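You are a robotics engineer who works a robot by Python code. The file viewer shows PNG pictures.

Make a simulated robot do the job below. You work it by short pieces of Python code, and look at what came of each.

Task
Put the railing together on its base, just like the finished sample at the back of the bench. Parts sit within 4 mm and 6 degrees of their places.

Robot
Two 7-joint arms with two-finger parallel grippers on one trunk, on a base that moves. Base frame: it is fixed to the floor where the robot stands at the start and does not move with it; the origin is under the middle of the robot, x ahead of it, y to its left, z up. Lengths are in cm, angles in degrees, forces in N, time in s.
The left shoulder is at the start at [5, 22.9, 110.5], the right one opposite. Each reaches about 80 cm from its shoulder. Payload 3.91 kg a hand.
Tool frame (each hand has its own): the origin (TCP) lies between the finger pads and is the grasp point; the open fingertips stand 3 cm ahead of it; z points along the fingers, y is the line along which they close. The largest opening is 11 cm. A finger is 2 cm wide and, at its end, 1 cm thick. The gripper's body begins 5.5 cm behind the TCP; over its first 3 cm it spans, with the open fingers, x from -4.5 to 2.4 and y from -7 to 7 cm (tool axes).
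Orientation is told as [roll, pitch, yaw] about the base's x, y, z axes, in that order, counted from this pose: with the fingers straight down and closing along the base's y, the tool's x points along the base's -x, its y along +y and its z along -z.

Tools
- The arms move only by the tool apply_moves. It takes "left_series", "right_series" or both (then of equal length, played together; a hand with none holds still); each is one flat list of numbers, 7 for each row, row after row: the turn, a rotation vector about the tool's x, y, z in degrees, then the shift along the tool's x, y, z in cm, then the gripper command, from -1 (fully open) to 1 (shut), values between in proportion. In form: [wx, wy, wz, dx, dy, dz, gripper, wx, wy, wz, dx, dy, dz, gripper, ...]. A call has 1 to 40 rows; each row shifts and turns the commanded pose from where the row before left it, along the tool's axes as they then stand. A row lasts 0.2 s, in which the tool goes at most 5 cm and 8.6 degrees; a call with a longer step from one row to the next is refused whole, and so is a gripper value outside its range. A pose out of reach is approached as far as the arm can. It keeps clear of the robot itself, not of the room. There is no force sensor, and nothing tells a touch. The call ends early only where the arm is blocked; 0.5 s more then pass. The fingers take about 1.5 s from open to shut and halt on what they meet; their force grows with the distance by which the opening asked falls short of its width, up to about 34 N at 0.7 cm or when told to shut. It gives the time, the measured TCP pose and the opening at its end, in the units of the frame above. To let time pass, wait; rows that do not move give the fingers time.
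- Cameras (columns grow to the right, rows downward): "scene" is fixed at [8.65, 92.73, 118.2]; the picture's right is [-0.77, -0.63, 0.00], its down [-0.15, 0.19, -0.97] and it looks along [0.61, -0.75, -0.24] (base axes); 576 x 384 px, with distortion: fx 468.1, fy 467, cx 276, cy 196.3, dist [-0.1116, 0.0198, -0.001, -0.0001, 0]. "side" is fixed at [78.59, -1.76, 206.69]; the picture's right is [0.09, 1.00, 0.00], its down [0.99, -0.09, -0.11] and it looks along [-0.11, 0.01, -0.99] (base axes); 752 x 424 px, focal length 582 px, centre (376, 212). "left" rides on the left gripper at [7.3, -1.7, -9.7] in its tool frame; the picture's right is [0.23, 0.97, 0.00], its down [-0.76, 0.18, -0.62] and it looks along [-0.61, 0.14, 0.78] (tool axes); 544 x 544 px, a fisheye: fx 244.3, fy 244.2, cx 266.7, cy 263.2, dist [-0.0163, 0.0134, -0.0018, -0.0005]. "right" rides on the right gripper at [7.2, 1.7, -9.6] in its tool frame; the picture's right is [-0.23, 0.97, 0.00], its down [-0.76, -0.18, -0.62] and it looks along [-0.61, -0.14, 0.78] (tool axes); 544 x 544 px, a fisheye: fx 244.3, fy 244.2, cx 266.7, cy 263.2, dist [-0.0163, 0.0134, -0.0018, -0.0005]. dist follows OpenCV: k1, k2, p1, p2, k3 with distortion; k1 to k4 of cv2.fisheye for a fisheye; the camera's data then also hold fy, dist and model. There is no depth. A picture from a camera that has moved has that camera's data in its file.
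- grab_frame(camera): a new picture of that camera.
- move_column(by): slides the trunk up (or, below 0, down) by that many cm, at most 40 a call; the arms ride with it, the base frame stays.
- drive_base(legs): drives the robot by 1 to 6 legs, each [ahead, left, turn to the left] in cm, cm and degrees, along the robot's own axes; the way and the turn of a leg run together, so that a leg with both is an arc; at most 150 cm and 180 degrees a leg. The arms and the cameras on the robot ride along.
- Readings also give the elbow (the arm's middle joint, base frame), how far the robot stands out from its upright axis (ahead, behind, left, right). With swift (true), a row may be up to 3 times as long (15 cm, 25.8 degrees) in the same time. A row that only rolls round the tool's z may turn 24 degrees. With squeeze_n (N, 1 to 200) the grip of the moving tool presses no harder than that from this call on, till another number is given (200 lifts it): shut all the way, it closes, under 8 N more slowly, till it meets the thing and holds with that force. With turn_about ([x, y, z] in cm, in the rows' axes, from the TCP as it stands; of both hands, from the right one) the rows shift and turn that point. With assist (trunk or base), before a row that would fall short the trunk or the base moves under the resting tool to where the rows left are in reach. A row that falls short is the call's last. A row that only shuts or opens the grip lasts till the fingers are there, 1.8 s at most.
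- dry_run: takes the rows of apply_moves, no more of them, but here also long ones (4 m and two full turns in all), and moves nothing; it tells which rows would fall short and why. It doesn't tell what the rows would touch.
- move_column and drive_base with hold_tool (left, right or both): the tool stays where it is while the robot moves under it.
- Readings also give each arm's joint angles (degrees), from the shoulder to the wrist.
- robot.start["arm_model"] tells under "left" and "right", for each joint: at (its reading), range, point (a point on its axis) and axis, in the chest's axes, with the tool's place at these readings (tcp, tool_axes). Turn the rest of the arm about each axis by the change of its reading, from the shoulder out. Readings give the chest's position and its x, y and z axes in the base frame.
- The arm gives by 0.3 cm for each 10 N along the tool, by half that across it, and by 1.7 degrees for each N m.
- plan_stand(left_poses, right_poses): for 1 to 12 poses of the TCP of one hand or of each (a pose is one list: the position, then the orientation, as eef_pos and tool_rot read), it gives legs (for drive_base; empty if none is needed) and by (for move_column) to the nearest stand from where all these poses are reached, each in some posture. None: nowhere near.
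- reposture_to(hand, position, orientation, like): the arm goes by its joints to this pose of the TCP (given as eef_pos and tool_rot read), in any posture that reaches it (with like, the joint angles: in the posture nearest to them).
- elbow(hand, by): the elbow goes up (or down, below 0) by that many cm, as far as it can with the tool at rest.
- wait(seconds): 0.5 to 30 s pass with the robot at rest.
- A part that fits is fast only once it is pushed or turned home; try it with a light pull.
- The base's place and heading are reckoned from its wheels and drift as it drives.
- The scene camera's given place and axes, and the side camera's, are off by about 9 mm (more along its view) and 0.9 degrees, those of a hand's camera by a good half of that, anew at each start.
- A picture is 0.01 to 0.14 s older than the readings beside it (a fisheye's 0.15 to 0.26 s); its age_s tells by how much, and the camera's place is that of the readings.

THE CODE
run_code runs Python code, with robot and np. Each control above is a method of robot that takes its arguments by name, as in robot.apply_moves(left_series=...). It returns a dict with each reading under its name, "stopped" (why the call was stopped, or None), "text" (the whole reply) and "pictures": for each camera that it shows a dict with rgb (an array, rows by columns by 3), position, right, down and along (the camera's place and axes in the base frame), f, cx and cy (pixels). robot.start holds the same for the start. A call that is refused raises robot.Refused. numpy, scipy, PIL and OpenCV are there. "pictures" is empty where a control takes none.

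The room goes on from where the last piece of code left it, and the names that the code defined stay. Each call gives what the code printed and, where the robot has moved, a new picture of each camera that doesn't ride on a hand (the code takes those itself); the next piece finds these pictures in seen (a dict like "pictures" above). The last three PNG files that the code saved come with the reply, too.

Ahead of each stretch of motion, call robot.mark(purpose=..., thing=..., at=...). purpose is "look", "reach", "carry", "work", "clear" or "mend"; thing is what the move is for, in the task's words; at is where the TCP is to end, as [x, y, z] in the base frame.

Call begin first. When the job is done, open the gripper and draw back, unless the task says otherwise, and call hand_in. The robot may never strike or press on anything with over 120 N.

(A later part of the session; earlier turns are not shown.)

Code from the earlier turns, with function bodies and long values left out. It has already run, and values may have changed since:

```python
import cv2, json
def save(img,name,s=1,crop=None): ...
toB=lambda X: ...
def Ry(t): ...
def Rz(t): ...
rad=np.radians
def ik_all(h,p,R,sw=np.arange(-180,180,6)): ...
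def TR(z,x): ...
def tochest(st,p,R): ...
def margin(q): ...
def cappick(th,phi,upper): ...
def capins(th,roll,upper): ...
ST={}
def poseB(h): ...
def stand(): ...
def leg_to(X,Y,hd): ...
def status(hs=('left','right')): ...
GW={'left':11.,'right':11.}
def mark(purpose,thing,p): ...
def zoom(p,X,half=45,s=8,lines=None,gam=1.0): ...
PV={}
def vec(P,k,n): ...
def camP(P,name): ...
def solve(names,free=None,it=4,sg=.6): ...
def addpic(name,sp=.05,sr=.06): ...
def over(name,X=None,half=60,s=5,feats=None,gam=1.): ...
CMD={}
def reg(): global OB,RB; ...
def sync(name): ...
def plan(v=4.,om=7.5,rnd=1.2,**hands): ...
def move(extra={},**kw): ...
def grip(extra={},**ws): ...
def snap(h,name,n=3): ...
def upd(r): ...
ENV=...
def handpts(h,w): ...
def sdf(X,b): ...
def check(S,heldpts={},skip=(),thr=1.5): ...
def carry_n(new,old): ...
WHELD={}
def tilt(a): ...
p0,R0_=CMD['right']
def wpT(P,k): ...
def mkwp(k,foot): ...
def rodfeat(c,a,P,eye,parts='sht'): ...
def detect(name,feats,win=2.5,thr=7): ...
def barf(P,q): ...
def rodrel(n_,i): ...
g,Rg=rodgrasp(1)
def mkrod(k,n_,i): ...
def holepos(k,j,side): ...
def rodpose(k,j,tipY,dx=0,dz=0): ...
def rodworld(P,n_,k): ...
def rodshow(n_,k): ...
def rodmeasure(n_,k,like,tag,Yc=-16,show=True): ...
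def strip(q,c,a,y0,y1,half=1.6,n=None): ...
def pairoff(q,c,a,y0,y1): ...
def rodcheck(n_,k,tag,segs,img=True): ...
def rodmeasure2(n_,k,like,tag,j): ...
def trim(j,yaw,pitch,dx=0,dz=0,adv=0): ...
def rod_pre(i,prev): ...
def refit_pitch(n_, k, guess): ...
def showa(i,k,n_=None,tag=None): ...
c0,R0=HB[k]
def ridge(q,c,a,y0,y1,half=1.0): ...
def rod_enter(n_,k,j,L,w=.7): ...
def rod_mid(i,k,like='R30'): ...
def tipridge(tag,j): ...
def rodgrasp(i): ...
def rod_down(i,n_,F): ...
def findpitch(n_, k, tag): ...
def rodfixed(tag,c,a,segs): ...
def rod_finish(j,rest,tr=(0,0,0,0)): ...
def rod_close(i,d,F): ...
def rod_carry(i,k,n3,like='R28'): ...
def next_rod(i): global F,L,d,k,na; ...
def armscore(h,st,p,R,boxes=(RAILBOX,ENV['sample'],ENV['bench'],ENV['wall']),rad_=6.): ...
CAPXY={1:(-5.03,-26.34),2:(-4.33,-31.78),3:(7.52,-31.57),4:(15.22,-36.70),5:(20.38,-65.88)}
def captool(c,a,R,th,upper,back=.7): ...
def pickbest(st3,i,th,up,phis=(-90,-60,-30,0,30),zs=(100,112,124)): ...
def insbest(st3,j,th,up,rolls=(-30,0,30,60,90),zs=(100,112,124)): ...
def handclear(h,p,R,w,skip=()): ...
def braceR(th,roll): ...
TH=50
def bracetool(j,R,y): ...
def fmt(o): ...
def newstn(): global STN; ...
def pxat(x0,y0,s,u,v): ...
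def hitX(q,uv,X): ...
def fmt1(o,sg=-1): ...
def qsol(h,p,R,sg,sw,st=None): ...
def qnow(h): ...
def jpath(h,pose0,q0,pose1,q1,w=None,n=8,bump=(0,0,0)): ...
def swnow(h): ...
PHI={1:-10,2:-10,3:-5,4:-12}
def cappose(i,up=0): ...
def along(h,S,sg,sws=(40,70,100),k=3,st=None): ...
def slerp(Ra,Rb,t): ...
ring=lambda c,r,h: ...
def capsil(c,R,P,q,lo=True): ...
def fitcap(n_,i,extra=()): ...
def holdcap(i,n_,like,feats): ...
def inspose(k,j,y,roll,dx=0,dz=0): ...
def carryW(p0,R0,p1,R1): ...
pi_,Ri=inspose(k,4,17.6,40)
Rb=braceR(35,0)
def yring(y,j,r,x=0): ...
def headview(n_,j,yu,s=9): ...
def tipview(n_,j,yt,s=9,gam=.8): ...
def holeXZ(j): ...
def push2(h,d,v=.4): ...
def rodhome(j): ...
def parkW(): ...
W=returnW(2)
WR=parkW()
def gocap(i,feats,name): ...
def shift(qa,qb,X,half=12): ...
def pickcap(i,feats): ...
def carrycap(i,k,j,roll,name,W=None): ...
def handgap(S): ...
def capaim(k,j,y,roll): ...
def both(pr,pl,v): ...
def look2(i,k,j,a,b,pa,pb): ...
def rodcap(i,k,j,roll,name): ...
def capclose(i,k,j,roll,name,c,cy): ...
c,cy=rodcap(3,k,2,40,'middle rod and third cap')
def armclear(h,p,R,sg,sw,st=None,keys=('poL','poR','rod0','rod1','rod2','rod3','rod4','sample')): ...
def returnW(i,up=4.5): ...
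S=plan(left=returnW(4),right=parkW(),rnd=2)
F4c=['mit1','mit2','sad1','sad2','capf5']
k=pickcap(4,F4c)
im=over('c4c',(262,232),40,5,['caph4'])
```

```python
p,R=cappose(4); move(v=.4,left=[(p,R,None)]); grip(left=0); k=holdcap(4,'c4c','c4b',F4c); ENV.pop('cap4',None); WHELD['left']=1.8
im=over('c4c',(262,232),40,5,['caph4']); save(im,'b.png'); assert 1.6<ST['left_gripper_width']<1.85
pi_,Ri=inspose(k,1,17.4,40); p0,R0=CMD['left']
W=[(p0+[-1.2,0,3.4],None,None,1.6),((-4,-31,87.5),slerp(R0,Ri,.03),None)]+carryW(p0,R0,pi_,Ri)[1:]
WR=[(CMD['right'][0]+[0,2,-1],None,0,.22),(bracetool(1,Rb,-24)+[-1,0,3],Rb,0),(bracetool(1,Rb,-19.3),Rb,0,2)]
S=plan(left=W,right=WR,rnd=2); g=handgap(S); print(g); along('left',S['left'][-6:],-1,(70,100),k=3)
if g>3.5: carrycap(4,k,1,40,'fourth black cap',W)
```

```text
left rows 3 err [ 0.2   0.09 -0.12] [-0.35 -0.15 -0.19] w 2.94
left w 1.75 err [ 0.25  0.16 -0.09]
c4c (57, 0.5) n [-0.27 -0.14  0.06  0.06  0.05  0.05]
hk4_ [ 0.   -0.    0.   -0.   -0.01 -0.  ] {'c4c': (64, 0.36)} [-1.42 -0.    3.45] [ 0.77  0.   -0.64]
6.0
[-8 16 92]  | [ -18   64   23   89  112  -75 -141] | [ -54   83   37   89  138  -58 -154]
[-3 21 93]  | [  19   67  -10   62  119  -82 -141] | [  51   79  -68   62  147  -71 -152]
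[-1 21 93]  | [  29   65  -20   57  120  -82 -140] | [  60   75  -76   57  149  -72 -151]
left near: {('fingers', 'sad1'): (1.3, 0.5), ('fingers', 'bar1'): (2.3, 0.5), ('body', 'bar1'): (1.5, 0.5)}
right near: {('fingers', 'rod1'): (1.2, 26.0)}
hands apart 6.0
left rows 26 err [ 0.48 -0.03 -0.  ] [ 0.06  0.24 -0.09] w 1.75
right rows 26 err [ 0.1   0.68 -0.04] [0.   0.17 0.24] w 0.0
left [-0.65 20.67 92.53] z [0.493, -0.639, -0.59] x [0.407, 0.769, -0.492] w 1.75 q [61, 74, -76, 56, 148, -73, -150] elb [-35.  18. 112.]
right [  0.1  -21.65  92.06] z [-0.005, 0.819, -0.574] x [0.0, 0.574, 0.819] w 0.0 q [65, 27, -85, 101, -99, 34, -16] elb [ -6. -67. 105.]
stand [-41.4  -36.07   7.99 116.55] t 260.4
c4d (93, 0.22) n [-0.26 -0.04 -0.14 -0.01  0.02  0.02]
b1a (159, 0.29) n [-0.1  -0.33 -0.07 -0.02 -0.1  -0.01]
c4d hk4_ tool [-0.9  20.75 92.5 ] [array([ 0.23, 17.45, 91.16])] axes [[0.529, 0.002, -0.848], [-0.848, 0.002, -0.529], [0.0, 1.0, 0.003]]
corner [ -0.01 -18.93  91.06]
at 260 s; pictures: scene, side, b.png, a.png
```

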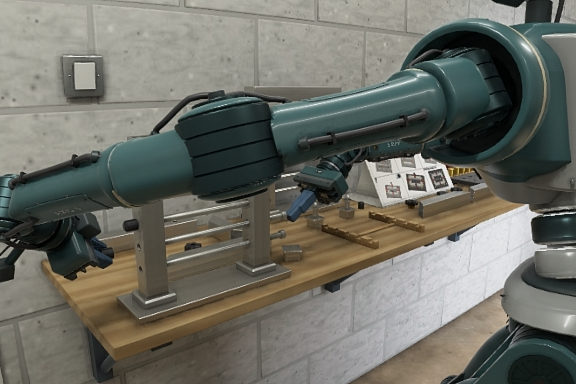

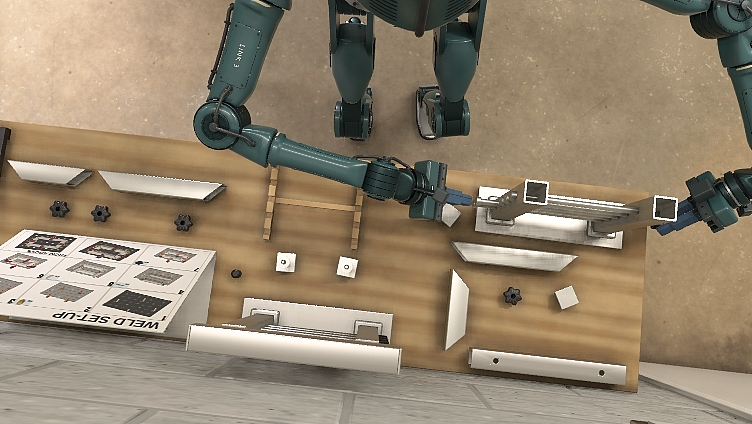

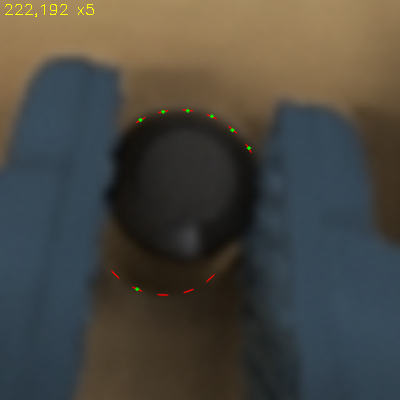

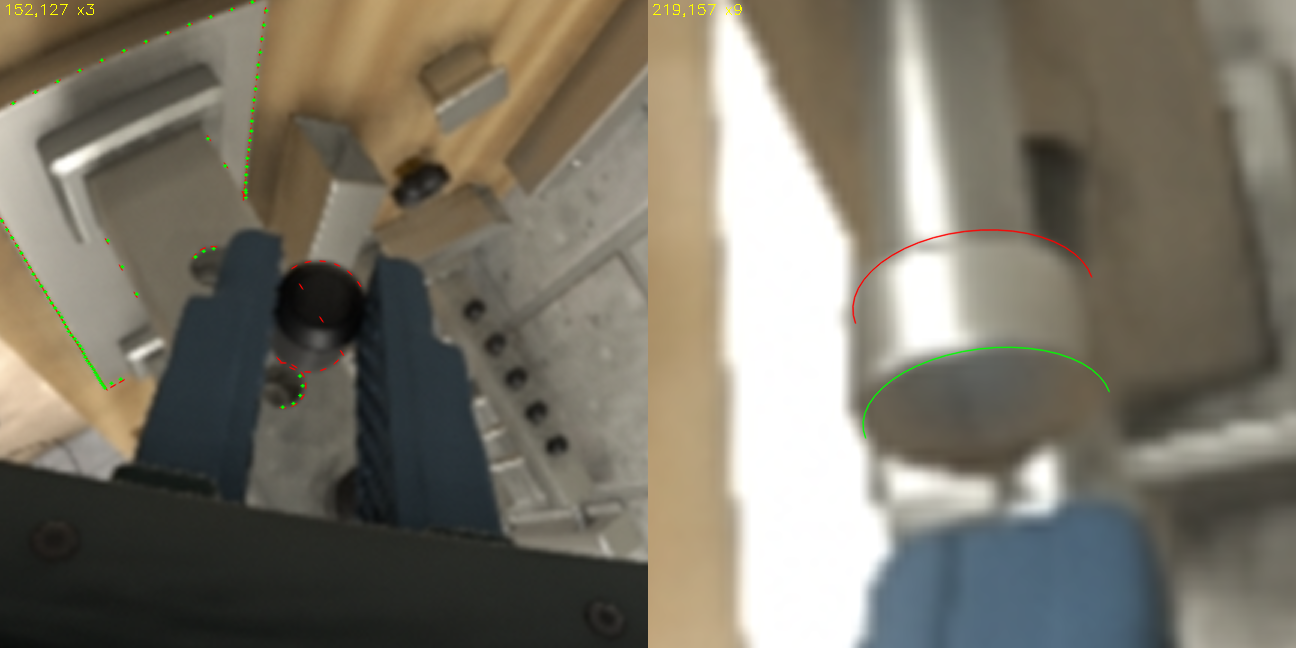

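```python
c,cy=rodcap(4,k,1,40,'second rod and fourth cap')
assert abs(c[1]-14)<.2 and cy[1]>-14.65
capclose(4,k,1,40,'fourth black cap',c,cy)
```

```text
right rows 7 err [0.11 0.2  0.19] [0.   0.17 0.24] w 0.0
left rows 7 err [ 0.08 -0.06  0.07] [0.07 0.04 0.01] w 1.75
lags {'left': array([ 0.17, -0.01, -0.04]), 'right': array([-0.  ,  0.12, -0.09])}
c4e (96, 0.18) n [-0.21  0.06 -0.14 -0.02  0.04  0.03]
b1b (149, 0.31) n [-0.19 -0.58 -0.29 -0.06 -0.06 -0.06]
cap [-0.1  15.52 91.1 ] corner [ -0.04 -15.98  91.25]
right rows 6 err [0.1  0.38 0.07] [0.   0.29 0.4 ] w 0.0
left rows 6 err [ 0.4  -0.07  0.04] [-0.37  0.07  0.  ] w 1.75
lags {'left': array([-0.19, -0.01,  0.13]), 'right': array([0.04, 0.15, 0.07])}
c4f (99, 0.23) n [-0.32  0.07 -0.23  0.02  0.06  0.08]
b1c (139, 0.28) n [-0.14 -0.45 -0.01 -0.03 -0.15 -0.09]
cap [ 0.   14.05 91.22] corner [ -0.1  -14.4   91.31]
right rows 7 err [ 0.22  0.39 -0.04] [-0.11  0.09  0.14] w 0.0
left rows 7 err [0.29 0.21 0.16] [ 0.4  -0.13  0.25] w 1.75
lags {'left': array([ 0.13, -0.33, -0.12]), 'right': array([-0.02,  0.02,  0.  ])}
c4g (100, 0.21) n [-0.19  0.03  0.04  0.03  0.08  0.12]
b1d (138, 0.31) n [-0.17 -0.41 -0.06 -0.05 -0.19 -0.07]
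cap [ 0.02 13.11 91.32] corner [ -0.1  -14.37  91.26]
left rows 3 err [ 0.34 -0.49  0.04] [-0.13  0.   -0.47] w 1.75
lag [-0.05  0.43 -0.01] other moved [ 0.01  0.01 -0.01]
c4h (100, 0.22) n [-0.23  0.06 -0.14  0.05  0.08  0.17]
after pull [ 0.1  13.11 91.27]
left w 2.93 err [ 0.35 -0.22  0.21]
spring [0.01 0.28 0.17]
c4i (91, 0.25) n [-0.24  0.01 -0.18  0.06  0.12  0.1 ]
at 267 s; pictures: scene, side, a.png, b.png
```

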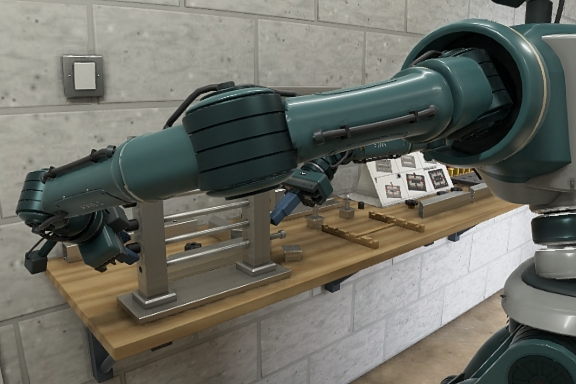

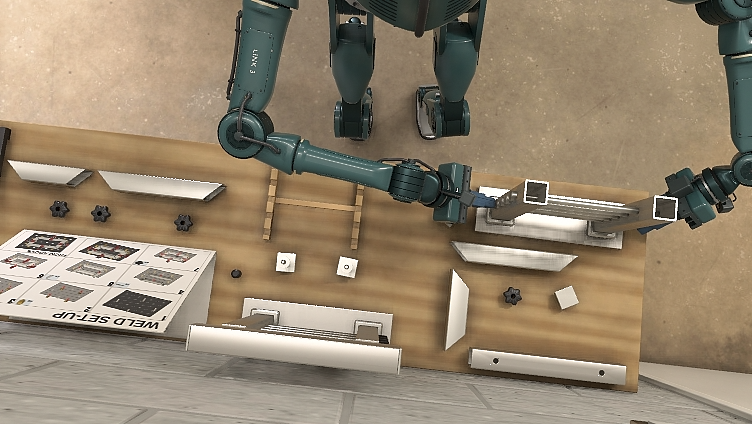

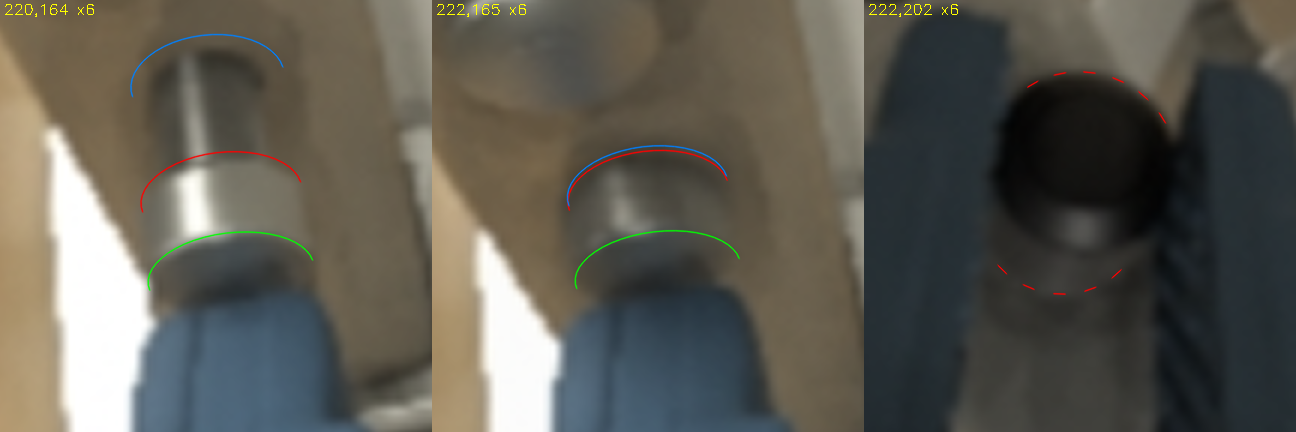

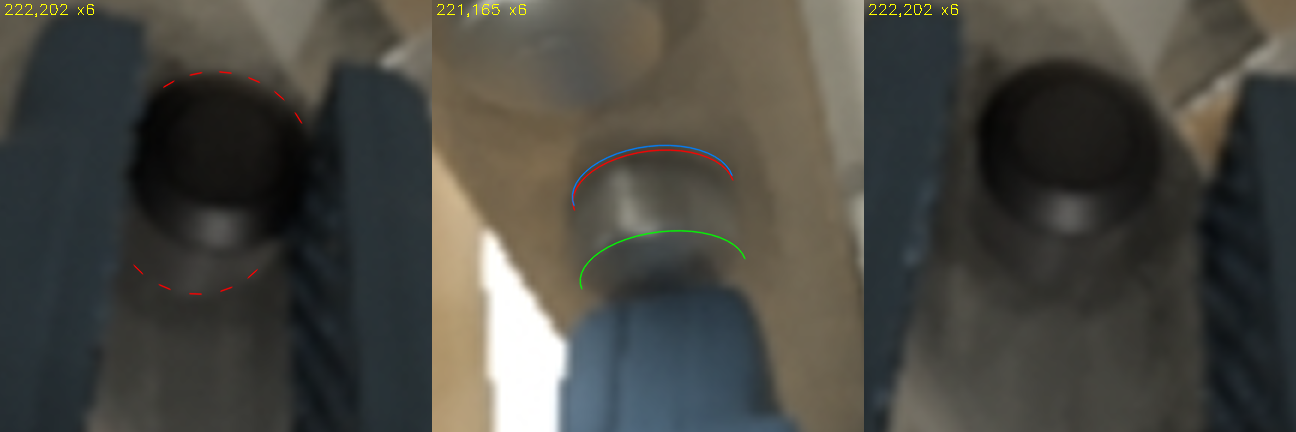

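```python
t=np.linspace(0,2*np.pi,50); c=np.array([PV['sad10'],PV['sad11'],PV['zb']])
def sadlines(c,yaw,hf=5.0,hp=6.5,rf=1.2,rp=.55,rs=.6):
    ring=lambda r,h:c+np.c_[r*np.cos(t),r*np.sin(t),h+0*t]; Q=Rz(rad(yaw)); S_=lambda a,h:c+np.array([[a,a,h],[a,-a,h],[-a,-a,h],[-a,a,h],[a,a,h]])@Q.T
    return [(S_(1.97,2.5),(255,0,0)),(S_(1.68,0),(255,128,0)),(ring(rs,2.5),(0,255,255)),(ring(rf,hf),(0,255,0)),(ring(rp,hf),(255,0,255)),(ring(rp,hp),(0,0,255))]
ims=[]
for n_ in ('c4b','c3b','c2b'):
    q=camP(PV,n_); d=np.linalg.norm(q['position']-c); half=int(1150/d*.85); s=int(216/half) 
    a=zoom(q,c+[0,0,3.8],half,s); b=zoom(q,c+[0,0,3.8],half,s,sadlines(c,PV['sad12'])); ims.append(np.vstack([cv2.resize(a,(420,420)),cv2.resize(b,(420,420))]))
save(np.hstack(ims),'a.png')
q=camP(PV,'scA'); save(np.hstack([zoom(q,np.array([29.8,-36,112]),24,10),zoom(q,np.array([29.8,-58,112]),24,10)]),'b.png')
```

```text
at 267 s; pictures: a.png, b.png
```

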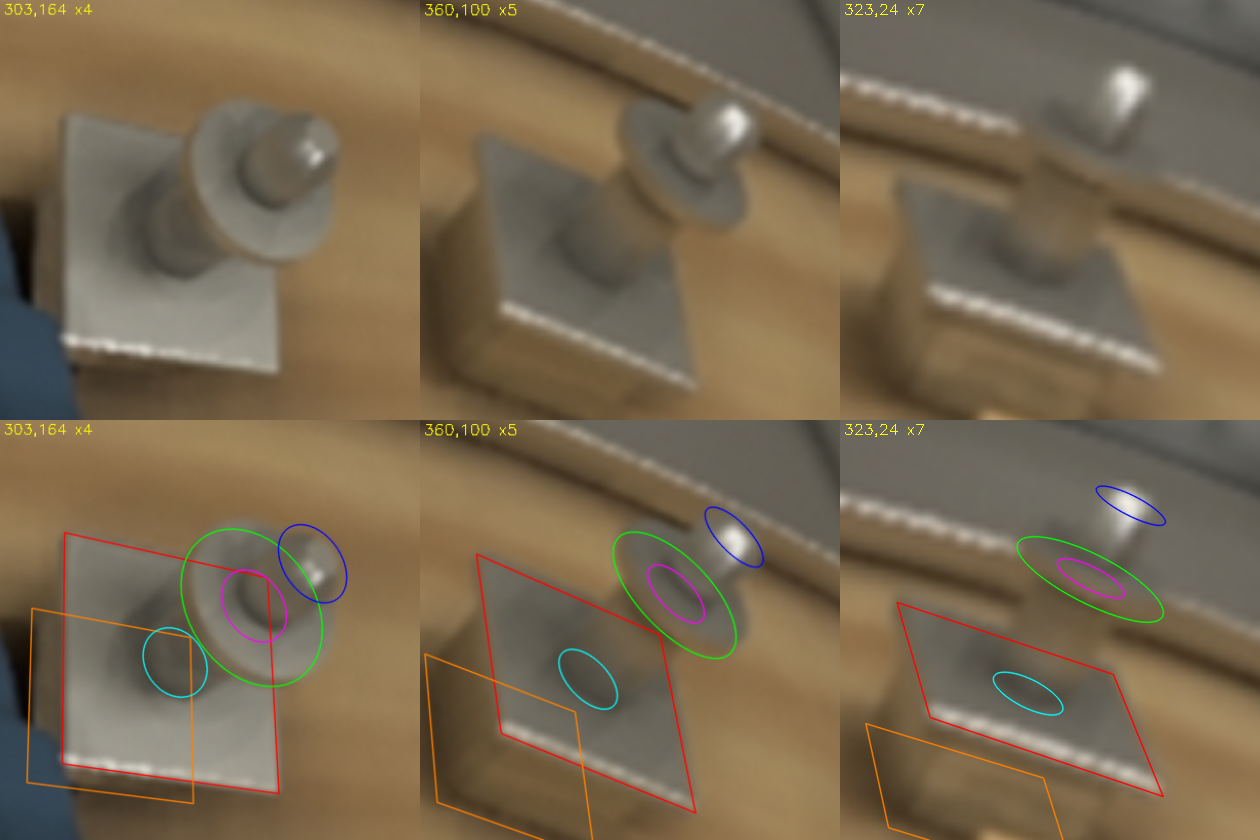

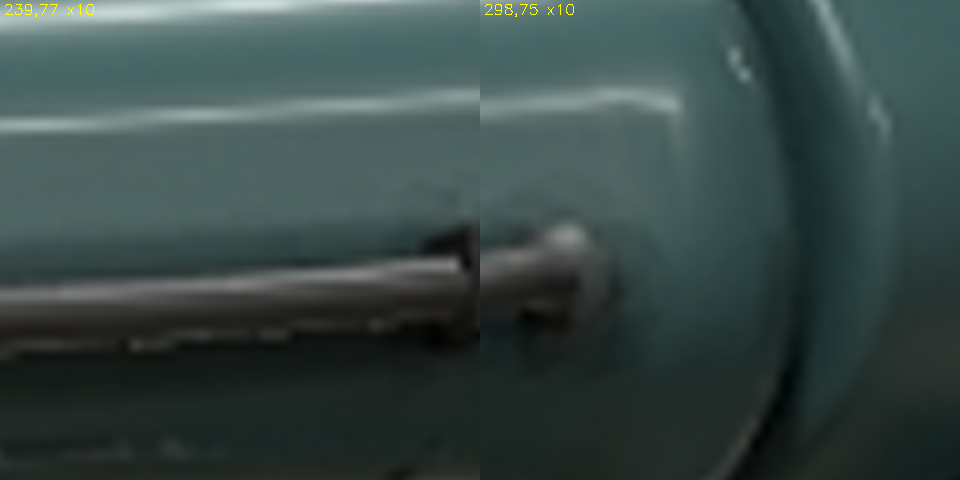

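```python
q=camP(PV,'scB')
def boxl(lo,hi,col=(255,0,0)):
    x0,y0,z0=lo;x1,y1,z1=hi; return [(np.array([[x0,y0,z0],[x0,y1,z0],[x0,y1,z1],[x0,y0,z1],[x0,y0,z0]],float),col),(np.array([[x0,y1,z0],[x1,y1,z0],[x1,y1,z1],[x0,y1,z1]],float),col)]
L_=boxl((27.8,-47.3-16.5,112.5),(31.8,-47.3+16.5,116.5))+boxl((27.8,-38.3,100),(31.8,-34.3,109.7),(0,255,0))
X=np.array([29.8,-45,112]); a=zoom(q,X,60,9)[280:760]; b=zoom(q,X,60,9,L_)[280:760]; save(np.vstack([a,b]),'a.png')
```

```text
at 267 s; pictures: a.png
```

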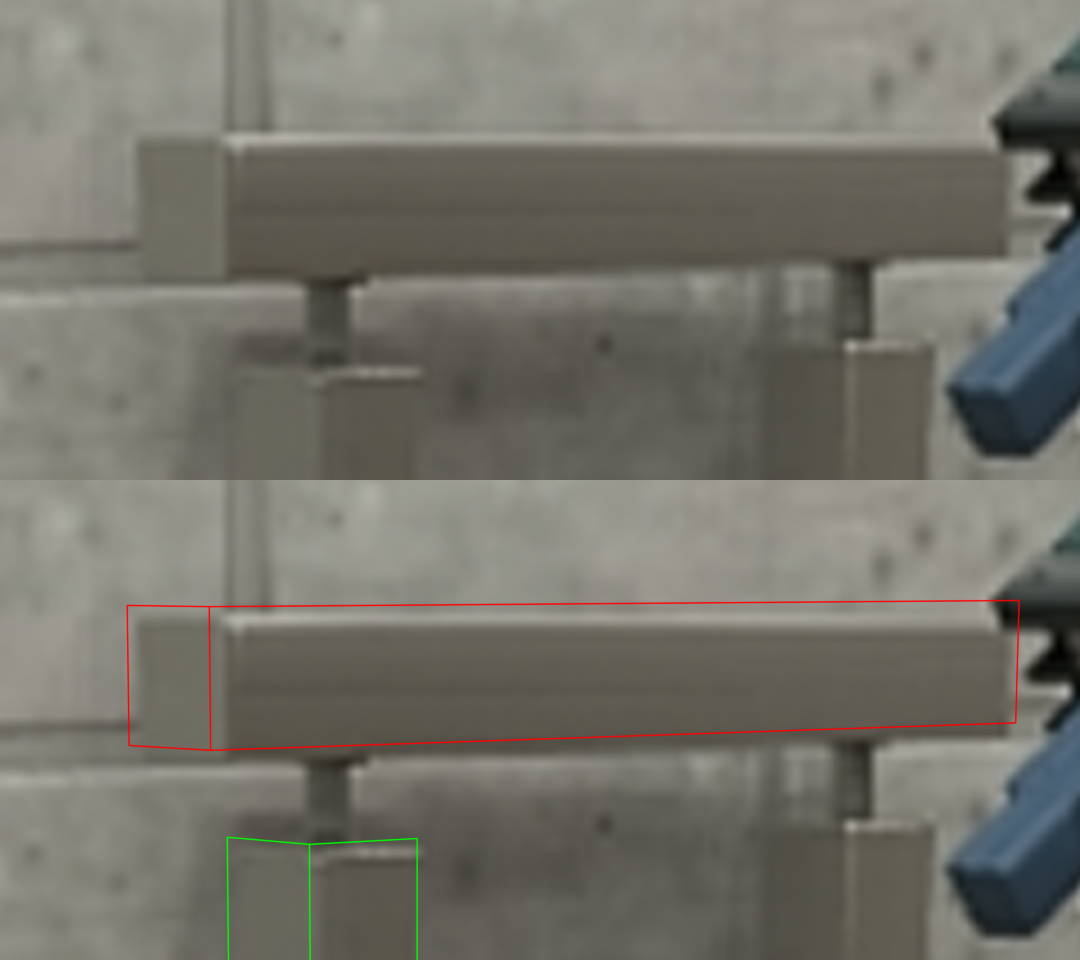

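```python
SW=np.arange(-15,166,15)
RB2=((-2,-14.1,79),(2,15.2,113.6))
BX=(RB2,ENV['sample'],ENV['bench'],ENV['wall'])
def sc(h,st,p,R,boxes=BX): o=armscore(h,st,p,R,boxes); return o[1][0],o[-1][0]
print('cap5')
out=[]
for X in (-34,-37):
  for Y in (-50,-55,-60,-65):
    for hd in (-10,0,8):
      for ph in (0,10):
        R=cappick(TH,ph,True); p=captool((*CAPXY[5],79.72),(0,0,-1),R,TH,True); out.append((round(sc('left',(X,Y,hd,116.5),p,R)[1]),X,Y,hd,ph))
print(sorted(out,reverse=True)[:14])
def leanR(s,n,beta,outer,gam=0):
    """tool on the +n side of a bar, leaning towards +s"""
    s=np.array(s,float); n=np.array(n,float); z=-n*np.cos(rad(beta))-s*np.sin(rad(beta)); x=n*np.sin(rad(beta))-s*np.cos(rad(beta)); return TR(z,x if outer else -x)
print('rail pick: station, then (j6>0,j6<0) for left outer, left inner, right outer, right inner')
for X in (-31,):
  for Y in (-10,-5,0,5,10):
    for hd in (-10,0,10):
      for z in (108,116):
        s=''
        for h,sg in (('left',1),('right',-1)):
            for outer in (1,0):
                R=Ry(rad(-6))@leanR((0,sg,0),(0,0,1),32,outer); s+=' | %3.0f %3.0f'%sc(h,(X,Y,hd,z),np.array([28.2,1.7+sg*3,84]),R)
        print(X,Y,hd,z,s)
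```

```text
cap5
[(40, -37, -65, -10, 0), (37, -37, -60, -10, 0), (36, -34, -65, 0, 0), (35, -34, -65, -10, 0), (34, -34, -60, -10, 0), (34, -37, -65, 0, 0), (32, -37, -60, -10, 10), (32, -37, -65, -10, 10), (30, -34, -55, -10, 0), (30, -34, -65, 0, 10), (29, -34, -65, -10, 10), (29, -37, -55, -10, 0), (29, -37, -65, 0, 10), (28, -34, -60, -10, 10)]
rail pick: station, then (j6>0,j6<0) for left outer, left inner, right outer, right inner
-31 -10 -10 108  |  13  13 |  13  13 | -99 -99 | -99 -99
-31 -10 -10 116  |  13  13 |  13  13 | -99 -99 | -99 -99
-31 -10 0 108  |  13  13 |  13  13 |  13  13 |  13  13
-31 -10 0 116  |  13  13 |  13  13 |  13  13 |  13  13
-31 -10 10 108  |  11  11 |  11  11 |  13  13 |  13  13
-31 -10 10 116  |   1   1 |   1   1 |  13  13 |  13  13
-31 -5 -10 108  |  13  13 |  13  13 |  13  13 |  13  13
-31 -5 -10 116  |  13  13 |  13  13 | -99 -99 | -99 -99
-31 -5 0 108  |  13  13 |  13  13 |  13  13 |  13  13
-31 -5 0 116  |  13  13 |  13  13 |  13  13 |  13  13
-31 -5 10 108  |  13  13 |  13  13 |  13  13 |  13  13
-31 -5 10 116  |  10  10 |  10  10 |  13  13 |  13  13
-31 0 -10 108  |  13  13 |  13  13 |  13  13 |  13  13
-31 0 -10 116  |  13  13 |  13  13 |   7   7 |   7   7
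-31 0 0 108  |  13  13 |  13  13 |  13  13 |  13  13
-31 0 0 116  |  13  13 |  13  13 |  13  13 |  13  13
-31 0 10 108  |  13  13 |  13  13 |  13  13 |  13  13
-31 0 10 116  |  13  13 |  13  13 |  13  13 |  13  13
-31 5 -10 108  |  13  13 |  13  13 |  13  13 |  13  13
-31 5 -10 116  |  13  13 |  13  13 |   4   4 |   4   4
-31 5 0 108  |  13  13 |  13  13 |  13  13 |  13  13
-31 5 0 116  |  13  13 |  13  13 |  13  13 |  13  13
-31 5 10 108  |  13  13 |  13  13 |  13  13 |  13  13
-31 5 10 116  |  11  11 |  11  11 |  13  13 |  13  13
-31 10 -10 108  |  13  13 |  13  13 |   7   7 |   7   7
-31 10 -10 116  |  13  13 |  13  13 |  -4  -4 |  -4  -4
-31 10 0 108  |  13  13 |  13  13 |  13  13 |  13  13
-31 10 0 116  |  13  13 |  13  13 |  13  13 |  13  13
-31 10 10 108  |   9   9 |   9   9 |  13  13 |  13  13
-31 10 10 116  | -99 -99 | -99 -99 |  13  13 |  13  13
at 267 s; pictures: none, as the robot has not moved
```

```python
BX=(RB2,ENV['sample'],ENV['bench'])
RB3=((-2,-16.3,112),(2,16.3,116.5))
def chain(st3,z1,z2,verbose=False):
    o={}; s1=(*st3,z1); s2=(*st3,z2)
    R=capins(TH,40,True); o['capins']=sc('left',s1,captool((0,15,87.2),(0,-1,0),R,TH,True),R,BX)[1]
    o['brace']=sc('right',s1,bracetool(0,Rb,-14),Rb,BX)[0]
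    R=Rz(rad(-90))@tilt(25); o['sad']=min(sc('right',s1,np.array([x,y,86.]),R,BX)[0] for x,y in ((15.5,-42.3),(16,-55.4)))
    R=tilt(25); o['sadL']=sc('right',s2,np.array([0,10.5,115.]),R,BX)[0]; o['sadR']=sc('right',s2,np.array([0,-11.5,115.]),R,BX)[0]
    for outer in (1,0):
        R=Ry(rad(-6))@leanR((0,1,0),(0,0,1),32,outer); o['pick%d'%outer]=sc('left',s1,np.array([28.2,4.7,84]),R,BX)
    for outer in (1,0):
        R=leanR((0,-1,0),(0,0,1),32,outer); o['place%d'%outer]=sc('right',s2,np.array([0,-3,116.5]),R,BX)
    return o
for st3 in ((-32,-15,0),(-32,-10,0),(-32,-5,0),(-32,0,0),(-34,-10,0),(-34,-5,-8),(-34,-10,-8)):
    for z1,z2 in ((112,122),(116,116)):
        print(st3,z1,z2,{k_:np.round(v).astype(int).tolist() for k_,v in chain(st3,z1,z2).items()})
```

```text
(-32, -15, 0) 112 122 {'capins': 17, 'brace': 16, 'sad': 28, 'sadL': 7, 'sadR': 25, 'pick1': [7, 7], 'pick0': [7, 7], 'place1': [34, 4], 'place0': [23, 34]}
(-32, -15, 0) 116 116 {'capins': 21, 'brace': 20, 'sad': 31, 'sadL': 7, 'sadR': 30, 'pick1': [3, 3], 'pick0': [3, 3], 'place1': [36, 8], 'place0': [19, 36]}
(-32, -10, 0) 112 122 {'capins': 9, 'brace': 15, 'sad': 30, 'sadL': 17, 'sadR': 19, 'pick1': [20, 20], 'pick0': [20, 20], 'place1': [27, 10], 'place0': [19, 27]}
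(-32, -10, 0) 116 116 {'capins': 14, 'brace': 19, 'sad': 33, 'sadL': 17, 'sadR': 25, 'pick1': [16, 16], 'pick0': [16, 16], 'place1': [32, 14], 'place0': [14, 32]}
(-32, -5, 0) 112 122 {'capins': 3, 'brace': 16, 'sad': 34, 'sadL': 26, 'sadR': 15, 'pick1': [31, 31], 'pick0': [31, 31], 'place1': [21, 17], 'place0': [19, 21]}
(-32, -5, 0) 116 116 {'capins': 8, 'brace': 20, 'sad': 37, 'sadL': 26, 'sadR': 21, 'pick1': [28, 28], 'pick0': [28, 28], 'place1': [26, 9], 'place0': [20, 26]}
(-32, 0, 0) 112 122 {'capins': -99, 'brace': 18, 'sad': 40, 'sadL': 34, 'sadR': 13, 'pick1': [38, 38], 'pick0': [38, 38], 'place1': [17, 13], 'place0': [15, 17]}
(-32, 0, 0) 116 116 {'capins': 4, 'brace': 23, 'sad': 42, 'sadL': 35, 'sadR': 19, 'pick1': [35, 35], 'pick0': [35, 35], 'place1': [22, 16], 'place0': [16, 22]}
(-34, -10, 0) 112 122 {'capins': 12, 'brace': 19, 'sad': 35, 'sadL': 17, 'sadR': 23, 'pick1': [12, 12], 'pick0': [12, 12], 'place1': [30, 15], 'place0': [17, 30]}
(-34, -10, 0) 116 116 {'capins': 16, 'brace': 23, 'sad': 38, 'sadL': 16, 'sadR': 28, 'pick1': [6, 6], 'pick0': [6, 6], 'place1': [35, 12], 'place0': [18, 35]}
(-34, -5, -8) 112 122 {'capins': 3, 'brace': 26, 'sad': 46, 'sadL': 17, 'sadR': 26, 'pick1': [30, 30], 'pick0': [30, 30], 'place1': [32, 14], 'place0': [27, 32]}
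(-34, -5, -8) 116 116 {'capins': 7, 'brace': 30, 'sad': 46, 'sadL': 17, 'sadR': 31, 'pick1': [28, 28], 'pick0': [28, 28], 'place1': [37, 16], 'place0': [27, 37]}
(-34, -10, -8) 112 122 {'capins': 9, 'brace': 26, 'sad': 42, 'sadL': 8, 'sadR': 30, 'pick1': [20, 20], 'pick0': [20, 20], 'place1': [37, 15], 'place0': [22, 37]}
(-34, -10, -8) 116 116 {'capins': 14, 'brace': 30, 'sad': 42, 'sadL': 8, 'sadR': 35, 'pick1': [17, 17], 'pick0': [17, 17], 'place1': [37, 10], 'place0': [23, 37]}
at 267 s; pictures: none, as the robot has not moved
```

```python
def pr(nm,h,st,p,R,boxes=BX): print('%-22s'%nm,fmt(armscore(h,st,np.array(p,float),R,boxes)))
st=(-33,-6,-2,116.5)
for ro in (0,15,30): R=capins(TH,ro,True); pr('capins %d'%ro,'left',st,captool((0,15,87.2),(0,-1,0),R,TH,True),R)
pr('brace','right',st,bracetool(0,Rb,-14),Rb)
for outer in (1,0): pr('pick %d'%outer,'left',st,(28.2,4.7,84),Ry(rad(-6))@leanR((0,1,0),(0,0,1),32,outer))
for outer in (1,0): pr('place %d'%outer,'right',st,(0,-3,116.5),leanR((0,-1,0),(0,0,1),32,outer))
for c in ((12,-6,126),):
  for eps in (-30,0,30,60):
    s=np.array([-np.cos(rad(eps)),0,-np.sin(rad(eps))])
    for outer in (1,0):
        pr('HO L e%d o%d'%(eps,outer),'left',st,np.array(c)+[0,2,0]+s*3,leanR(s,(0,1,0),32,outer))
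        pr('HO R e%d o%d'%(eps,outer),'right',st,np.array(c)+[0,-2,0]-s*1,leanR(s,(0,-1,0),32,outer))
```

```text
capins 0                 22 sw  60 [-10  53   4 122 -89  85 117] |   22 sw  60 [-10  53   4 122  91 -85 -63]
capins 15                16 sw  45 [ -17   37   17  128 -101   89  105] |   16 sw  45 [-17  37  17 128  79 -89 -75]
capins 30                11 sw  30 [ -20   18   26  133 -109   91   86] |   11 sw  30 [-20  18  26 133  71 -91 -94]
brace                    24 sw  30 [   2   26  -11  120 -102   87  -58] |   24 sw  30 [  2  26 -11 120  78 -87 122]
pick 1                   24 sw  90 [ 73  26 -90  54 -68  56 -74] |   24 sw  90 [ 73  26 -90  54 112 -56 106]
pick 0                   24 sw  90 [ 73  26 -90  54 -68  56 106] |   24 sw  90 [ 73  26 -90  54 112 -56 -74]
place 1                  30 sw  75 [ 93  22 -62 114 -76  83   4] |    9 sw 135 [ 146   22 -119  114  155  -43  149]
place 0                  23 sw 135 [ 146   22 -119  114  -25   43  149] |   30 sw  75 [ 93  22 -62 114 104 -83   4]
HO L e-30 o1             21 sw  60 [  80   41  -43  123 -101   58  140] |   21 sw  60 [ 80  41 -43 123  79 -58 -40]
HO R e-30 o1             29 sw  30 [  62   15  -23  115 -113   78  122] |   29 sw  30 [ 62  15 -23 115  67 -78 -58]
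HO L e-30 o0             21 sw  60 [  80   41  -43  123 -101   58  -40] |   21 sw  60 [ 80  41 -43 123  79 -58 140]
HO R e-30 o0             29 sw  30 [  62   15  -23  115 -113   78  -58] |   29 sw  30 [ 62  15 -23 115  67 -78 122]
HO L e0 o1               11 sw  60 [  67   44  -42  133 -124   43  125] |   11 sw  60 [ 67  44 -42 133  56 -43 -55]
HO R e0 o1               23 sw  15 [  49    5  -15  121 -125   72   90] |   23 sw  15 [ 49   5 -15 121  55 -72 -90]
HO L e0 o0               11 sw  60 [  67   44  -42  133 -124   43  -55] |   11 sw  60 [ 67  44 -42 133  56 -43 125]
HO R e0 o0               23 sw  15 [  49    5  -15  121 -125   72  -90] |   23 sw  15 [ 49   5 -15 121  55 -72  90]
HO L e30 o1              -1 sw  90 [  95   57  -89  132  145   20 -168] |   -1 sw  90 [ 95  57 -89 132 -35 -20  12]
HO R e30 o1              23 sw  15 [  42    6  -16  121 -118   52   54] |   23 sw  15 [  42    6  -16  121   62  -52 -126]
HO L e30 o0              -1 sw  90 [ 95  57 -89 132 145  20  12] |   -1 sw  90 [  95   57  -89  132  -35  -20 -168]
HO R e30 o0              23 sw  15 [  42    6  -16  121 -118   52 -126] |   23 sw  15 [ 42   6 -16 121  62 -52  54]
HO L e60 o1             -12 sw 120 [ 124   43 -134  122   97   55 -141] |  -12 sw 120 [ 124   43 -134  122  -83  -55   39]
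HO R e60 o1              30 sw 105 [ 109   44 -110  114   89   39 -133] |   30 sw 105 [ 109   44 -110  114  -91  -39   47]
HO L e60 o0             -12 sw 120 [ 124   43 -134  122   97   55   39] |  -12 sw 120 [ 124   43 -134  122  -83  -55 -141]
HO R e60 o0              30 sw 105 [ 109   44 -110  114   89   39   47] |   30 sw 105 [ 109   44 -110  114  -91  -39 -133]
at 267 s; pictures: none, as the robot has not moved
```

```python
BX3=(RB2,RB3,ENV['sample'],ENV['bench'])
def plugins(sg,th,roll,upper=True):
    R=capins(th,roll,upper)
    if sg<0: M=np.diag([1,-1,1.]); R=M@R@M
    return R
for h,sg,xy,yaw in (('left',1,(16.75,4.7),27.7),('right',-1,(2.2,-22.15),-32.9)):
    for th in (0,30):
        for kq in range(4):
            ph=(yaw+90*kq+180)%360-180; R=cappick(th,ph,True); pr('%s pick th%d ph%d'%(h,th,ph),h,st,np.array([*xy,81.7])-R@[-1*(th>0),0,3],R,BX3)
        for ro in (0,90,180,-90):
            R=plugins(sg,th,ro); pr('  ins th%d ro%d'%(th,ro),h,st,np.array([0,sg*17,114.3])-R@[-1*(th>0),0,3],R,BX3)
```

```text
left pick th0 ph27        4 sw  90 [  77   29  -94   86 -101   79   88] |    4 sw  90 [ 77  29 -94  86  79 -79 -92]
left pick th0 ph117      -5 sw  60 [  55   25  -61   86 -123   98  170] |    4 sw  90 [ 77  29 -94  86  79 -79  -2]
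left pick th0 ph-152      4 sw  90 [  77   29  -94   86 -101   79  -92] |    4 sw  90 [ 77  29 -94  86  79 -79  88]
left pick th0 ph-62       4 sw  90 [  77   29  -94   86 -101   79   -2] |   -5 sw  60 [ 55  25 -61  86  57 -98 170]
  ins th0 ro0            27 sw  45 [ -1  51  27 117 -35  82 126] |   24 sw  30 [  7  40  29 117 136 -91 -44]
  ins th0 ro90           27 sw  45 [ -1  51  27 117 -35  82  36] |   24 sw  30 [   7   40   29  117  136  -91 -134]
  ins th0 ro180          27 sw  45 [ -1  51  27 117 -35  82 -54] |   24 sw  30 [  7  40  29 117 136 -91 136]
  ins th0 ro-90          27 sw  45 [  -1   51   27  117  -35   82 -144] |   24 sw  30 [  7  40  29 117 136 -91  46]
left pick th30 ph27     -15 sw 105 [  87   24 -114  102 -128   78  119] |  -15 sw 105 [  87   24 -114  102   52  -78  -61]
left pick th30 ph117    -16 sw  75 [  69    8  -82   59 -116  113  169] |  -16 sw  75 [  69    8  -82   59   64 -113  -11]
left pick th30 ph-152    11 sw  90 [  75   22  -92   57  -71   90 -118] |   11 sw  90 [ 75  22 -92  57 109 -90  62]
left pick th30 ph-62      9 sw 105 [  86   44 -113  100  -96   36   -3] |    3 sw  75 [ 54  45 -70 100  70 -58 169]
  ins th30 ro0           25 sw  60 [  6  73  22 119 -42  86 131] |   25 sw  60 [  6  73  22 119 138 -86 -49]
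  ins th30 ro90           7 sw   0 [ 12  15  50 137 -72  98  67] |    7 sw   0 [  12   15   50  137  108  -98 -113]
  ins th30 ro180         28 sw  15 [  3  19  31 116 -37  86 -49] |   21 sw 120 [ -20  102  -13  116 -143  -87   45]
  ins th30 ro-90         16 sw 120 [-37 115  17 100  13  99 155] |    9 sw  45 [  26   51   -1  100  155 -105   32]
right pick th0 ph-32     10 sw  60 [  40   39  -59  119 -124  103   97] |   10 sw  60 [  40   39  -59  119   56 -103  -83]
right pick th0 ph57      10 sw  60 [  40   39  -59  119 -124  103    7] |   10 sw  90 [  74   44  -98  119   71  -80 -162]
right pick th0 ph147     10 sw  60 [  40   39  -59  119 -124  103  -83] |   10 sw  60 [  40   39  -59  119   56 -103   97]
right pick th0 ph-122    10 sw  90 [  74   44  -98  119 -109   80 -162] |   10 sw  60 [  40   39  -59  119   56 -103    7]
  ins th0 ro0            16 sw  15 [ 20  20   9 128 -67  86 148] |   16 sw  15 [ 20  20   9 128 113 -86 -32]
  ins th0 ro90           16 sw  15 [ 20  20   9 128 -67  86  58] |   16 sw  15 [  20   20    9  128  113  -86 -122]
  ins th0 ro180          16 sw  15 [ 20  20   9 128 -67  86 -32] |   16 sw  15 [ 20  20   9 128 113 -86 148]
  ins th0 ro-90          16 sw  15 [  20   20    9  128  -67   86 -122] |   16 sw  15 [ 20  20   9 128 113 -86  58]
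right pick th30 ph-32    -5 sw   0 [ -3   2 -31 129 152 108  49] |   -5 sw   0 [  -3    2  -31  129  -28 -108 -131]
right pick th30 ph57     15 sw  30 [  -1   26  -13  129 -137   92  -25] |   15 sw  30 [ -1  26 -13 129  43 -92 155]
right pick th30 ph147    35 sw  90 [ 70  45 -92 100 -76  80 -99] |   35 sw  90 [ 70  45 -92 100 104 -80  81]
right pick th30 ph-122   -1 sw 105 [  87   22 -114  100  -88   94 -161] |   -1 sw 105 [  87   22 -114  100   92  -94   19]
  ins th30 ro0           17 sw  60 [ 52  60 -27 127 -56  71 150] |   17 sw  30 [ 41  35  -5 127 109 -96 -18]
  ins th30 ro90        NO | NO
  ins th30 ro180         20 sw  15 [  5  14   5 124 -49  70 -56] |   20 sw  15 [  5  14   5 124 131 -70 124]
  ins th30 ro-90         25 sw  45 [  40   40  -23  106  -34   88 -147] |   19 sw  30 [ 35  29 -12 106 137 -96  42]
at 267 s; pictures: none, as the robot has not moved
```

```python
RBp=((-2,-14.1,79),(2,15.2,109.6)); PINS=[((-1.2,y-1.2,109),(1.2,y+1.2,113.6)) for y in (11,-11)]
B0=(RBp,ENV['sample'],ENV['bench']); B1=B0+tuple(PINS); B2=B1+(RB3,)
def chain(st):
    o={}
    o['capins']=[sc('left',st,captool((0,15,87.2),(0,-1,0),capins(TH,ro,True),TH,True),capins(TH,ro,True),B0)[1] for ro in (0,15)]
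    o['brace']=sc('right',st,bracetool(0,Rb,-14),Rb,B0)[0]
    R=Rz(rad(-90))@tilt(25); o['sad']=min(sc('right',st,np.array([x,y,86.]),R,B0)[0] for x,y in ((15.5,-42.3),(16,-55.4)))
    R=tilt(25); o['sadLR']=[sc('right',st,np.array([0,y,115.]),R,B0)[0] for y in (10.5,-11.5)]
    o['pick']=sc('left',st,np.array([28.2,4.7,84]),Ry(rad(-6))@leanR((0,1,0),(0,0,1),32,1),B1)[1]
    s=np.array([-np.cos(rad(25)),0,np.sin(rad(25))]); c=np.array([13,st[1],122])
    o['HO']=[sc('left',st,c+[0,2,0]+3*s,leanR(s,(0,1,0),32,1),B1)[1],sc('right',st,c+[0,-2,0]-s,leanR(s,(0,-1,0),32,1),B1)[0]]
    o['place']=sc('right',st,np.array([0,-3,116.3]),leanR((0,-1,0),(0,0,1),32,1),B1)[0]
    o['p2']=[sc('left',st,np.array([16.75,4.7,81.7])-R@[-1*(th>0),0,3],R,B2)[1] for th,R in ((0,cappick(0,27.7,True)),(25,cappick(25,-62.3,True)),(25,cappick(25,-62.3,False)))]
    o['i2']=sc('left',st,np.array([0,20,114.3]),plugins(1,0,0),B2)[1]
    o['p1']=[sc('right',st,np.array([2.2,-22.15,81.7])-R@[-1*(th>0),0,3],R,B2)[0] for th,R in ((0,cappick(0,147,True)),(25,cappick(25,57,True)),(25,cappick(25,147,True)))]
    o['i1']=sc('right',st,np.array([0,-20,114.3]),plugins(-1,0,180),B2)[0]
    return o
for st in [(X,Y,hd,116.5) for X in (-33,-36) for Y in (-2,3,8) for hd in (-8,0)]:
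    print(st[:3],' '.join('%s %s'%(k_,np.round(v).astype(int).tolist()) for k_,v in chain(st).items()))
```

```text
(-33, -2, -8) capins [15, 9] brace 30 sad 48 sadLR [23, 27] pick 36 HO [12, 32] place 31 p2 [13, 4, 13] i2 18 p1 [10, 21, 35] i1 24
(-33, -2, 0) capins [20, 13] brace 24 sad 42 sadLR [32, 21] pick 27 HO [19, 25] place 25 p2 [6, 2, 11] i2 23 p1 [10, 15, 34] i1 18
(-33, 3, -8) capins [12, 6] brace 33 sad 48 sadLR [32, 26] pick 45 HO [12, 29] place 28 p2 [16, 12, 15] i2 12 p1 [10, 23, 35] i1 30
(-33, 3, 0) capins [18, 11] brace 27 sad 49 sadLR [36, 20] pick 29 HO [19, 25] place 22 p2 [9, 2, 13] i2 17 p1 [10, 17, 35] i1 24
(-33, 8, -8) capins [11, 4] brace 38 sad 32 sadLR [36, 27] pick 40 HO [12, 24] place 27 p2 [18, 16, 16] i2 8 p1 [10, 27, 37] i1 36
(-33, 8, 0) capins [17, 10] brace 32 sad 41 sadLR [30, 21] pick 21 HO [19, 24] place 20 p2 [10, 5, 14] i2 14 p1 [10, 21, 37] i1 31
(-36, -2, -8) capins [21, 14] brace 36 sad 50 sadLR [22, 34] pick 26 HO [18, 39] place 37 p2 [6, 1, 10] i2 24 p1 [10, 27, 36] i1 31
(-36, -2, 0) capins [26, 19] brace 30 sad 48 sadLR [31, 27] pick 4 HO [25, 32] place 30 p2 [-2, 2, 8] i2 29 p1 [10, 20, 35] i1 24
(-36, 3, -8) capins [18, 11] brace 39 sad 38 sadLR [31, 33] pick 31 HO [18, 29] place 34 p2 [9, 1, 12] i2 18 p1 [10, 29, 37] i1 36
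(-36, 3, 0) capins [24, 16] brace 33 sad 47 sadLR [40, 26] pick 3 HO [25, 29] place 27 p2 [1, 1, 10] i2 23 p1 [10, 23, 36] i1 30
(-36, 8, -8) capins [17, 10] brace 44 sad 18 sadLR [40, 33] pick 24 HO [18, 23] place 33 p2 [10, 5, 14] i2 14 p1 [10, 32, 36] i1 42
(-36, 8, 0) capins [23, 15] brace 38 sad 31 sadLR [35, 26] pick -99 HO [25, 24] place 26 p2 [1, 0, 11] i2 20 p1 [10, 27, 38] i1 37
at 267 s; pictures: none, as the robot has not moved
```

```python
def sweep(poses,stations,st0=None,thr=8,held={}):
    """hands ride with the base through the stations"""
    st0=st0 or stand(); res={}; pts={}
    for h,(p,R,w,E) in poses.items():
        X=np.vstack(list(handpts(h,w).values()))@R.T+p; Wr=p-19*R[:,2]; t=np.linspace(0,1,12)[:,None]
        pts[h]=(X-[st0[0],st0[1],0])@Rz(rad(st0[2])); pts[h+'arm']=((E+(Wr-E)*t)-[st0[0],st0[1],0])@Rz(rad(st0[2]))
    a=np.array(st0[:3])
    for b in stations:
        b=np.array(b,float)
        for u in np.linspace(0,1,25):
            s=a+(b-a)*u
            for h,X in pts.items():
                Xw=X@Rz(rad(s[2])).T+[s[0],s[1],0]
                for k_,bx in ENV.items():
                    d=sdf(Xw,bx).min()-(6 if 'arm' in h else 0)
                    if d<res.get((h,k_),thr): res[(h,k_)]=round(float(d),1)
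        a=b
    print('sweep',res)
def restn(p,R,sa,sb):
    Q=Rz(rad(sb[2]-sa[2])); return Q@(np.array(p,float)-[sa[0],sa[1],0])+[sb[0],sb[1],0],Q@R
P5=(-37,-58,-8); HH=(-33.5,2,-5); sA=stand()
PHI[5]=2
# right: park pose wanted at H, expressed at the present stand
pRk,RRk=restn((-5,-31,104),Rb,HH,sA); print(pRk)
p0,R0=CMD['left']; pe,Re=restn((-3,-60,88),Rz(rad(-14))@cappose(5)[1],P5,sA); print(pe,Re[:,2])
W=[(p0+[0,2,0]-2*R0[:,2],None,None,1.8),((-8.5,20,92),slerp(R0,Re,.07),3.4),((-12,3,91),slerp(R0,Re,.36),None),((-9.3,-13,87),slerp(R0,Re,.68),None),(pe,Re,None)]
WR=[(CMD['right'][0]+[0,-3,.6],None,None,1.8),((-4,-35,101),None,None),(pRk,RRk,None)]
S=plan(left=W,right=WR,rnd=2); check(S,thr=2.5); print(handgap(S)); along('left',S['left'][-8:],-1,(50,70),k=4); along('right',S['right'],1,(50,70,90),k=8)
sweep({'left':(pe,Re,3.4,armclear('left',pe,Re,-1,65)[0]),'right':(pRk,RRk,0,armclear('right',pRk,RRk,1,70)[0])},[P5])
```

```text
[ -6.2 -61.8 104. ]
[ -8.16 -28.61  88.  ] [ 0.76  0.05 -0.64]
left near: {('fingers', 'poL'): (0.9, 0.5), ('fingers', 'rod1'): (0.0, 0.5), ('fingers', 'rod2'): (0.1, 0.5), ('body', 'rod3'): (2.2, 0.5), ('body', 'rod4'): (1.6, 0.5)}
right near: {('fingers', 'poR'): (1.4, 0.5), ('fingers', 'rod0'): (1.6, 1.0), ('fingers', 'rod1'): (0.4, 0.5)}
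24.7
[-10  -7  89]  | [ -20   42    4  140   43  -71 -122] | [ -20   60   -4  140   42  -58 -107]
[ -9 -22  88]  | [ 27  38 -71 139  -4 -91 -97] | [ 50  40 -94 139   3 -92 -78]
[ -8 -29  88]  | [  38   22  -87  131  -11 -105  -98] | [  57   21 -103  131    2 -106  -79]
[  0 -17  92]  | [  47   14  -63   96 -114   53  -20] | [  62   19  -80   96 -106   38  -13] | [ 77  19 -99  96 -98  24  -6]
[ -3 -33  99]  | [  37   36  -42  123 -102   66  -21] | [ 56  46 -64 123 -95  49 -17] | [ 81  50 -93 123 -86  31 -17]
[ -6 -56 103]  | [  5  54  13 122 -64  95 -53] | [ -3  71  10 122 -54  80 -62] | [-37  88  33 122 -41  66 -75]
[ -6 -62 104]  | [  0  56  23 115 -59 103 -60] | [-15  71  25 115 -50  89 -70] | [ 103   96 -105  115  -38   78  -83]
sweep {('left', 'bench'): 5.5, ('left', 'plug1'): 6.6, ('left', 'bar1'): 3.6, ('leftarm', 'poR'): 2.8, ('leftarm', 'rod2'): 3.6, ('leftarm', 'rod3'): 3.5, ('leftarm', 'rod4'): 4.4, ('leftarm', 'rod1'): 5.1, ('leftarm', 'rod0'): 6.6, ('left', 'bar2'): 3.6}
at 267 s; pictures: none, as the robot has not moved
```

```python
P5=(-37,-62,-2); pe=np.array([-8.3,-27,88.]); Re=cappick(TH,-6,True)
W=[(p0+[0,2,0]-2*R0[:,2],None,None,1.8),((-8.5,20,92),slerp(R0,Re,.07),3.4),((-12,3,91),slerp(R0,Re,.37),None),((-9.3,-13,87),slerp(R0,Re,.69),None),(pe,Re,None)]
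S=plan(left=W,right=WR,rnd=2); check(S,thr=2.5)
mark('reach','fifth black cap',cappose(5)[0]); move(left=W,right=WR,rnd=2); status()
sweep({h:(*CMD[h],GW[h],toB(ST[h+'_elbow'])) for h in CMD},[P5],thr=7); print(leg_to(*P5))
```

```text
left near: {('fingers', 'poL'): (0.9, 0.5), ('fingers', 'rod1'): (0.0, 0.5), ('fingers', 'rod2'): (0.1, 0.5), ('body', 'rod3'): (2.2, 0.5), ('body', 'rod4'): (1.6, 0.5)}
right near: {('fingers', 'poR'): (1.4, 0.5), ('fingers', 'rod0'): (1.6, 1.0), ('fingers', 'rod1'): (0.4, 0.5)}
left rows 20 err [ 0.13 -0.05  0.33] [-0.2  -0.08 -0.14] w 3.41
right rows 20 err [ 0.07  0.63 -0.03] [ 0.23 -0.12 -0.35] w 0.0
left [ -8.17 -27.05  88.33] z [0.763, -0.084, -0.641] x [0.638, -0.066, 0.767] w 3.41 q [39, 31, -87, 135, -7, -92, -104] elb [-24.   4.  95.]
right [ -6.13 -61.17 103.97] z [-0.178, 0.802, -0.571] x [-0.127, 0.556, 0.821] w 0.0 q [59, 96, -65, 115, -34, 74, -87] elb [-30. -89. 118.]
stand [-41.39 -36.06   7.99 116.75] t 271.2
sweep {('left', 'bench'): 5.5, ('left', 'plug1'): 6.2, ('left', 'bar1'): 3.6, ('left', 'bar2'): 3.6}
[3.032929626979692, -26.17175858145403, -9.994940352193687]
at 271 s; pictures: scene, side
```

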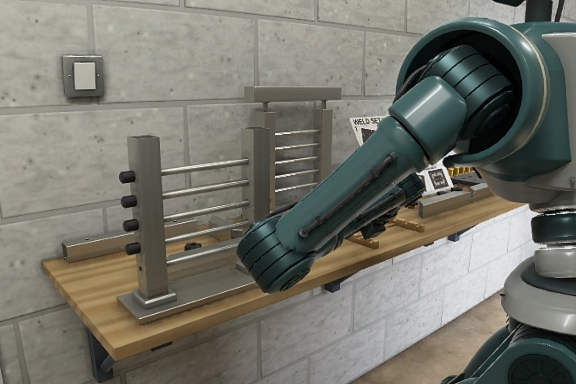

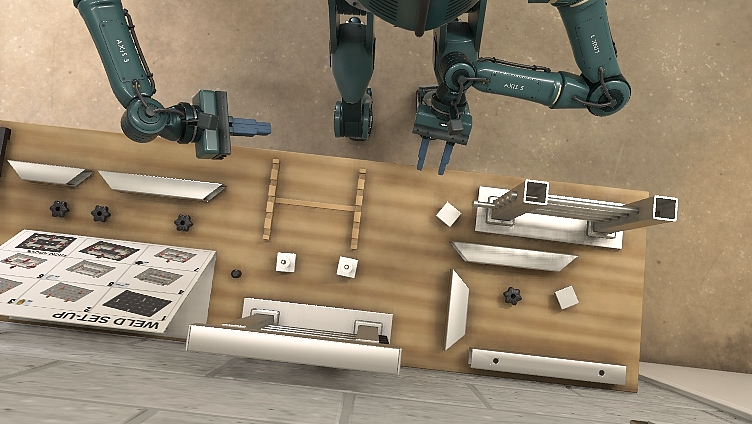

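```python
def drive(stations):
    legs=[]; s=np.array(stand()[:3])
    for X,Y,hd in stations:
        d=Rz(rad(-s[2]))@np.array([X-s[0],Y-s[1],0]); th=hd-s[2]; d=Rz(rad(-th/2))@d/np.sinc(rad(th/2)/np.pi); legs.append([float(d[0]),float(d[1]),float(th)]); s=np.array([X,Y,hd])
    r=upd(robot.drive_base(legs=legs)); print(r.get('stopped')); newstn(); return r
drive([P5])
snap('left','s3L'); addpic('s3L',.12,.1); carry_n('s3L','c1a')
F5c=['sad1','sad2','capf5','bar','mit2','plug1']
for win in (6,3,1.5): detect('s3L',F5c,win); o=solve(['s3L'],['s3Ln','stn3_'],it=3); print(o,vec(PV,'stn3_',3))
reg(); status(); sync('s3L'); CMD['right']=poseB('right'); print(CMD['left'][0])
save(over('s3L',(272,190),190,2,F5c),'a.png')
```

```text
None
{'s3L': (86, 0.33)} [-0.28 -0.32  0.35]
{'s3L': (86, 0.34)} [-0.28 -0.32  0.34]
{'s3L': (85, 0.27)} [-0.26 -0.32  0.34]
left [ -2.63 -59.47  88.26] z [0.735, -0.215, -0.643] x [0.619, -0.173, 0.766] w 3.41 q [39, 31, -86, 135, -7, -92, -104] elb [-13. -26.  96.]
right [ -6.61 -93.41 103.92] z [-0.04, 0.82, -0.571] x [-0.03, 0.57, 0.821] w 0.0 q [59, 96, -65, 115, -34, 74, -87] elb [ -35. -117.  118.]
stand [-37.41 -62.52  -2.36 116.75] t 274.1
[ -3.04 -59.42  88.28]
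at 274 s; pictures: scene, side, a.png
```

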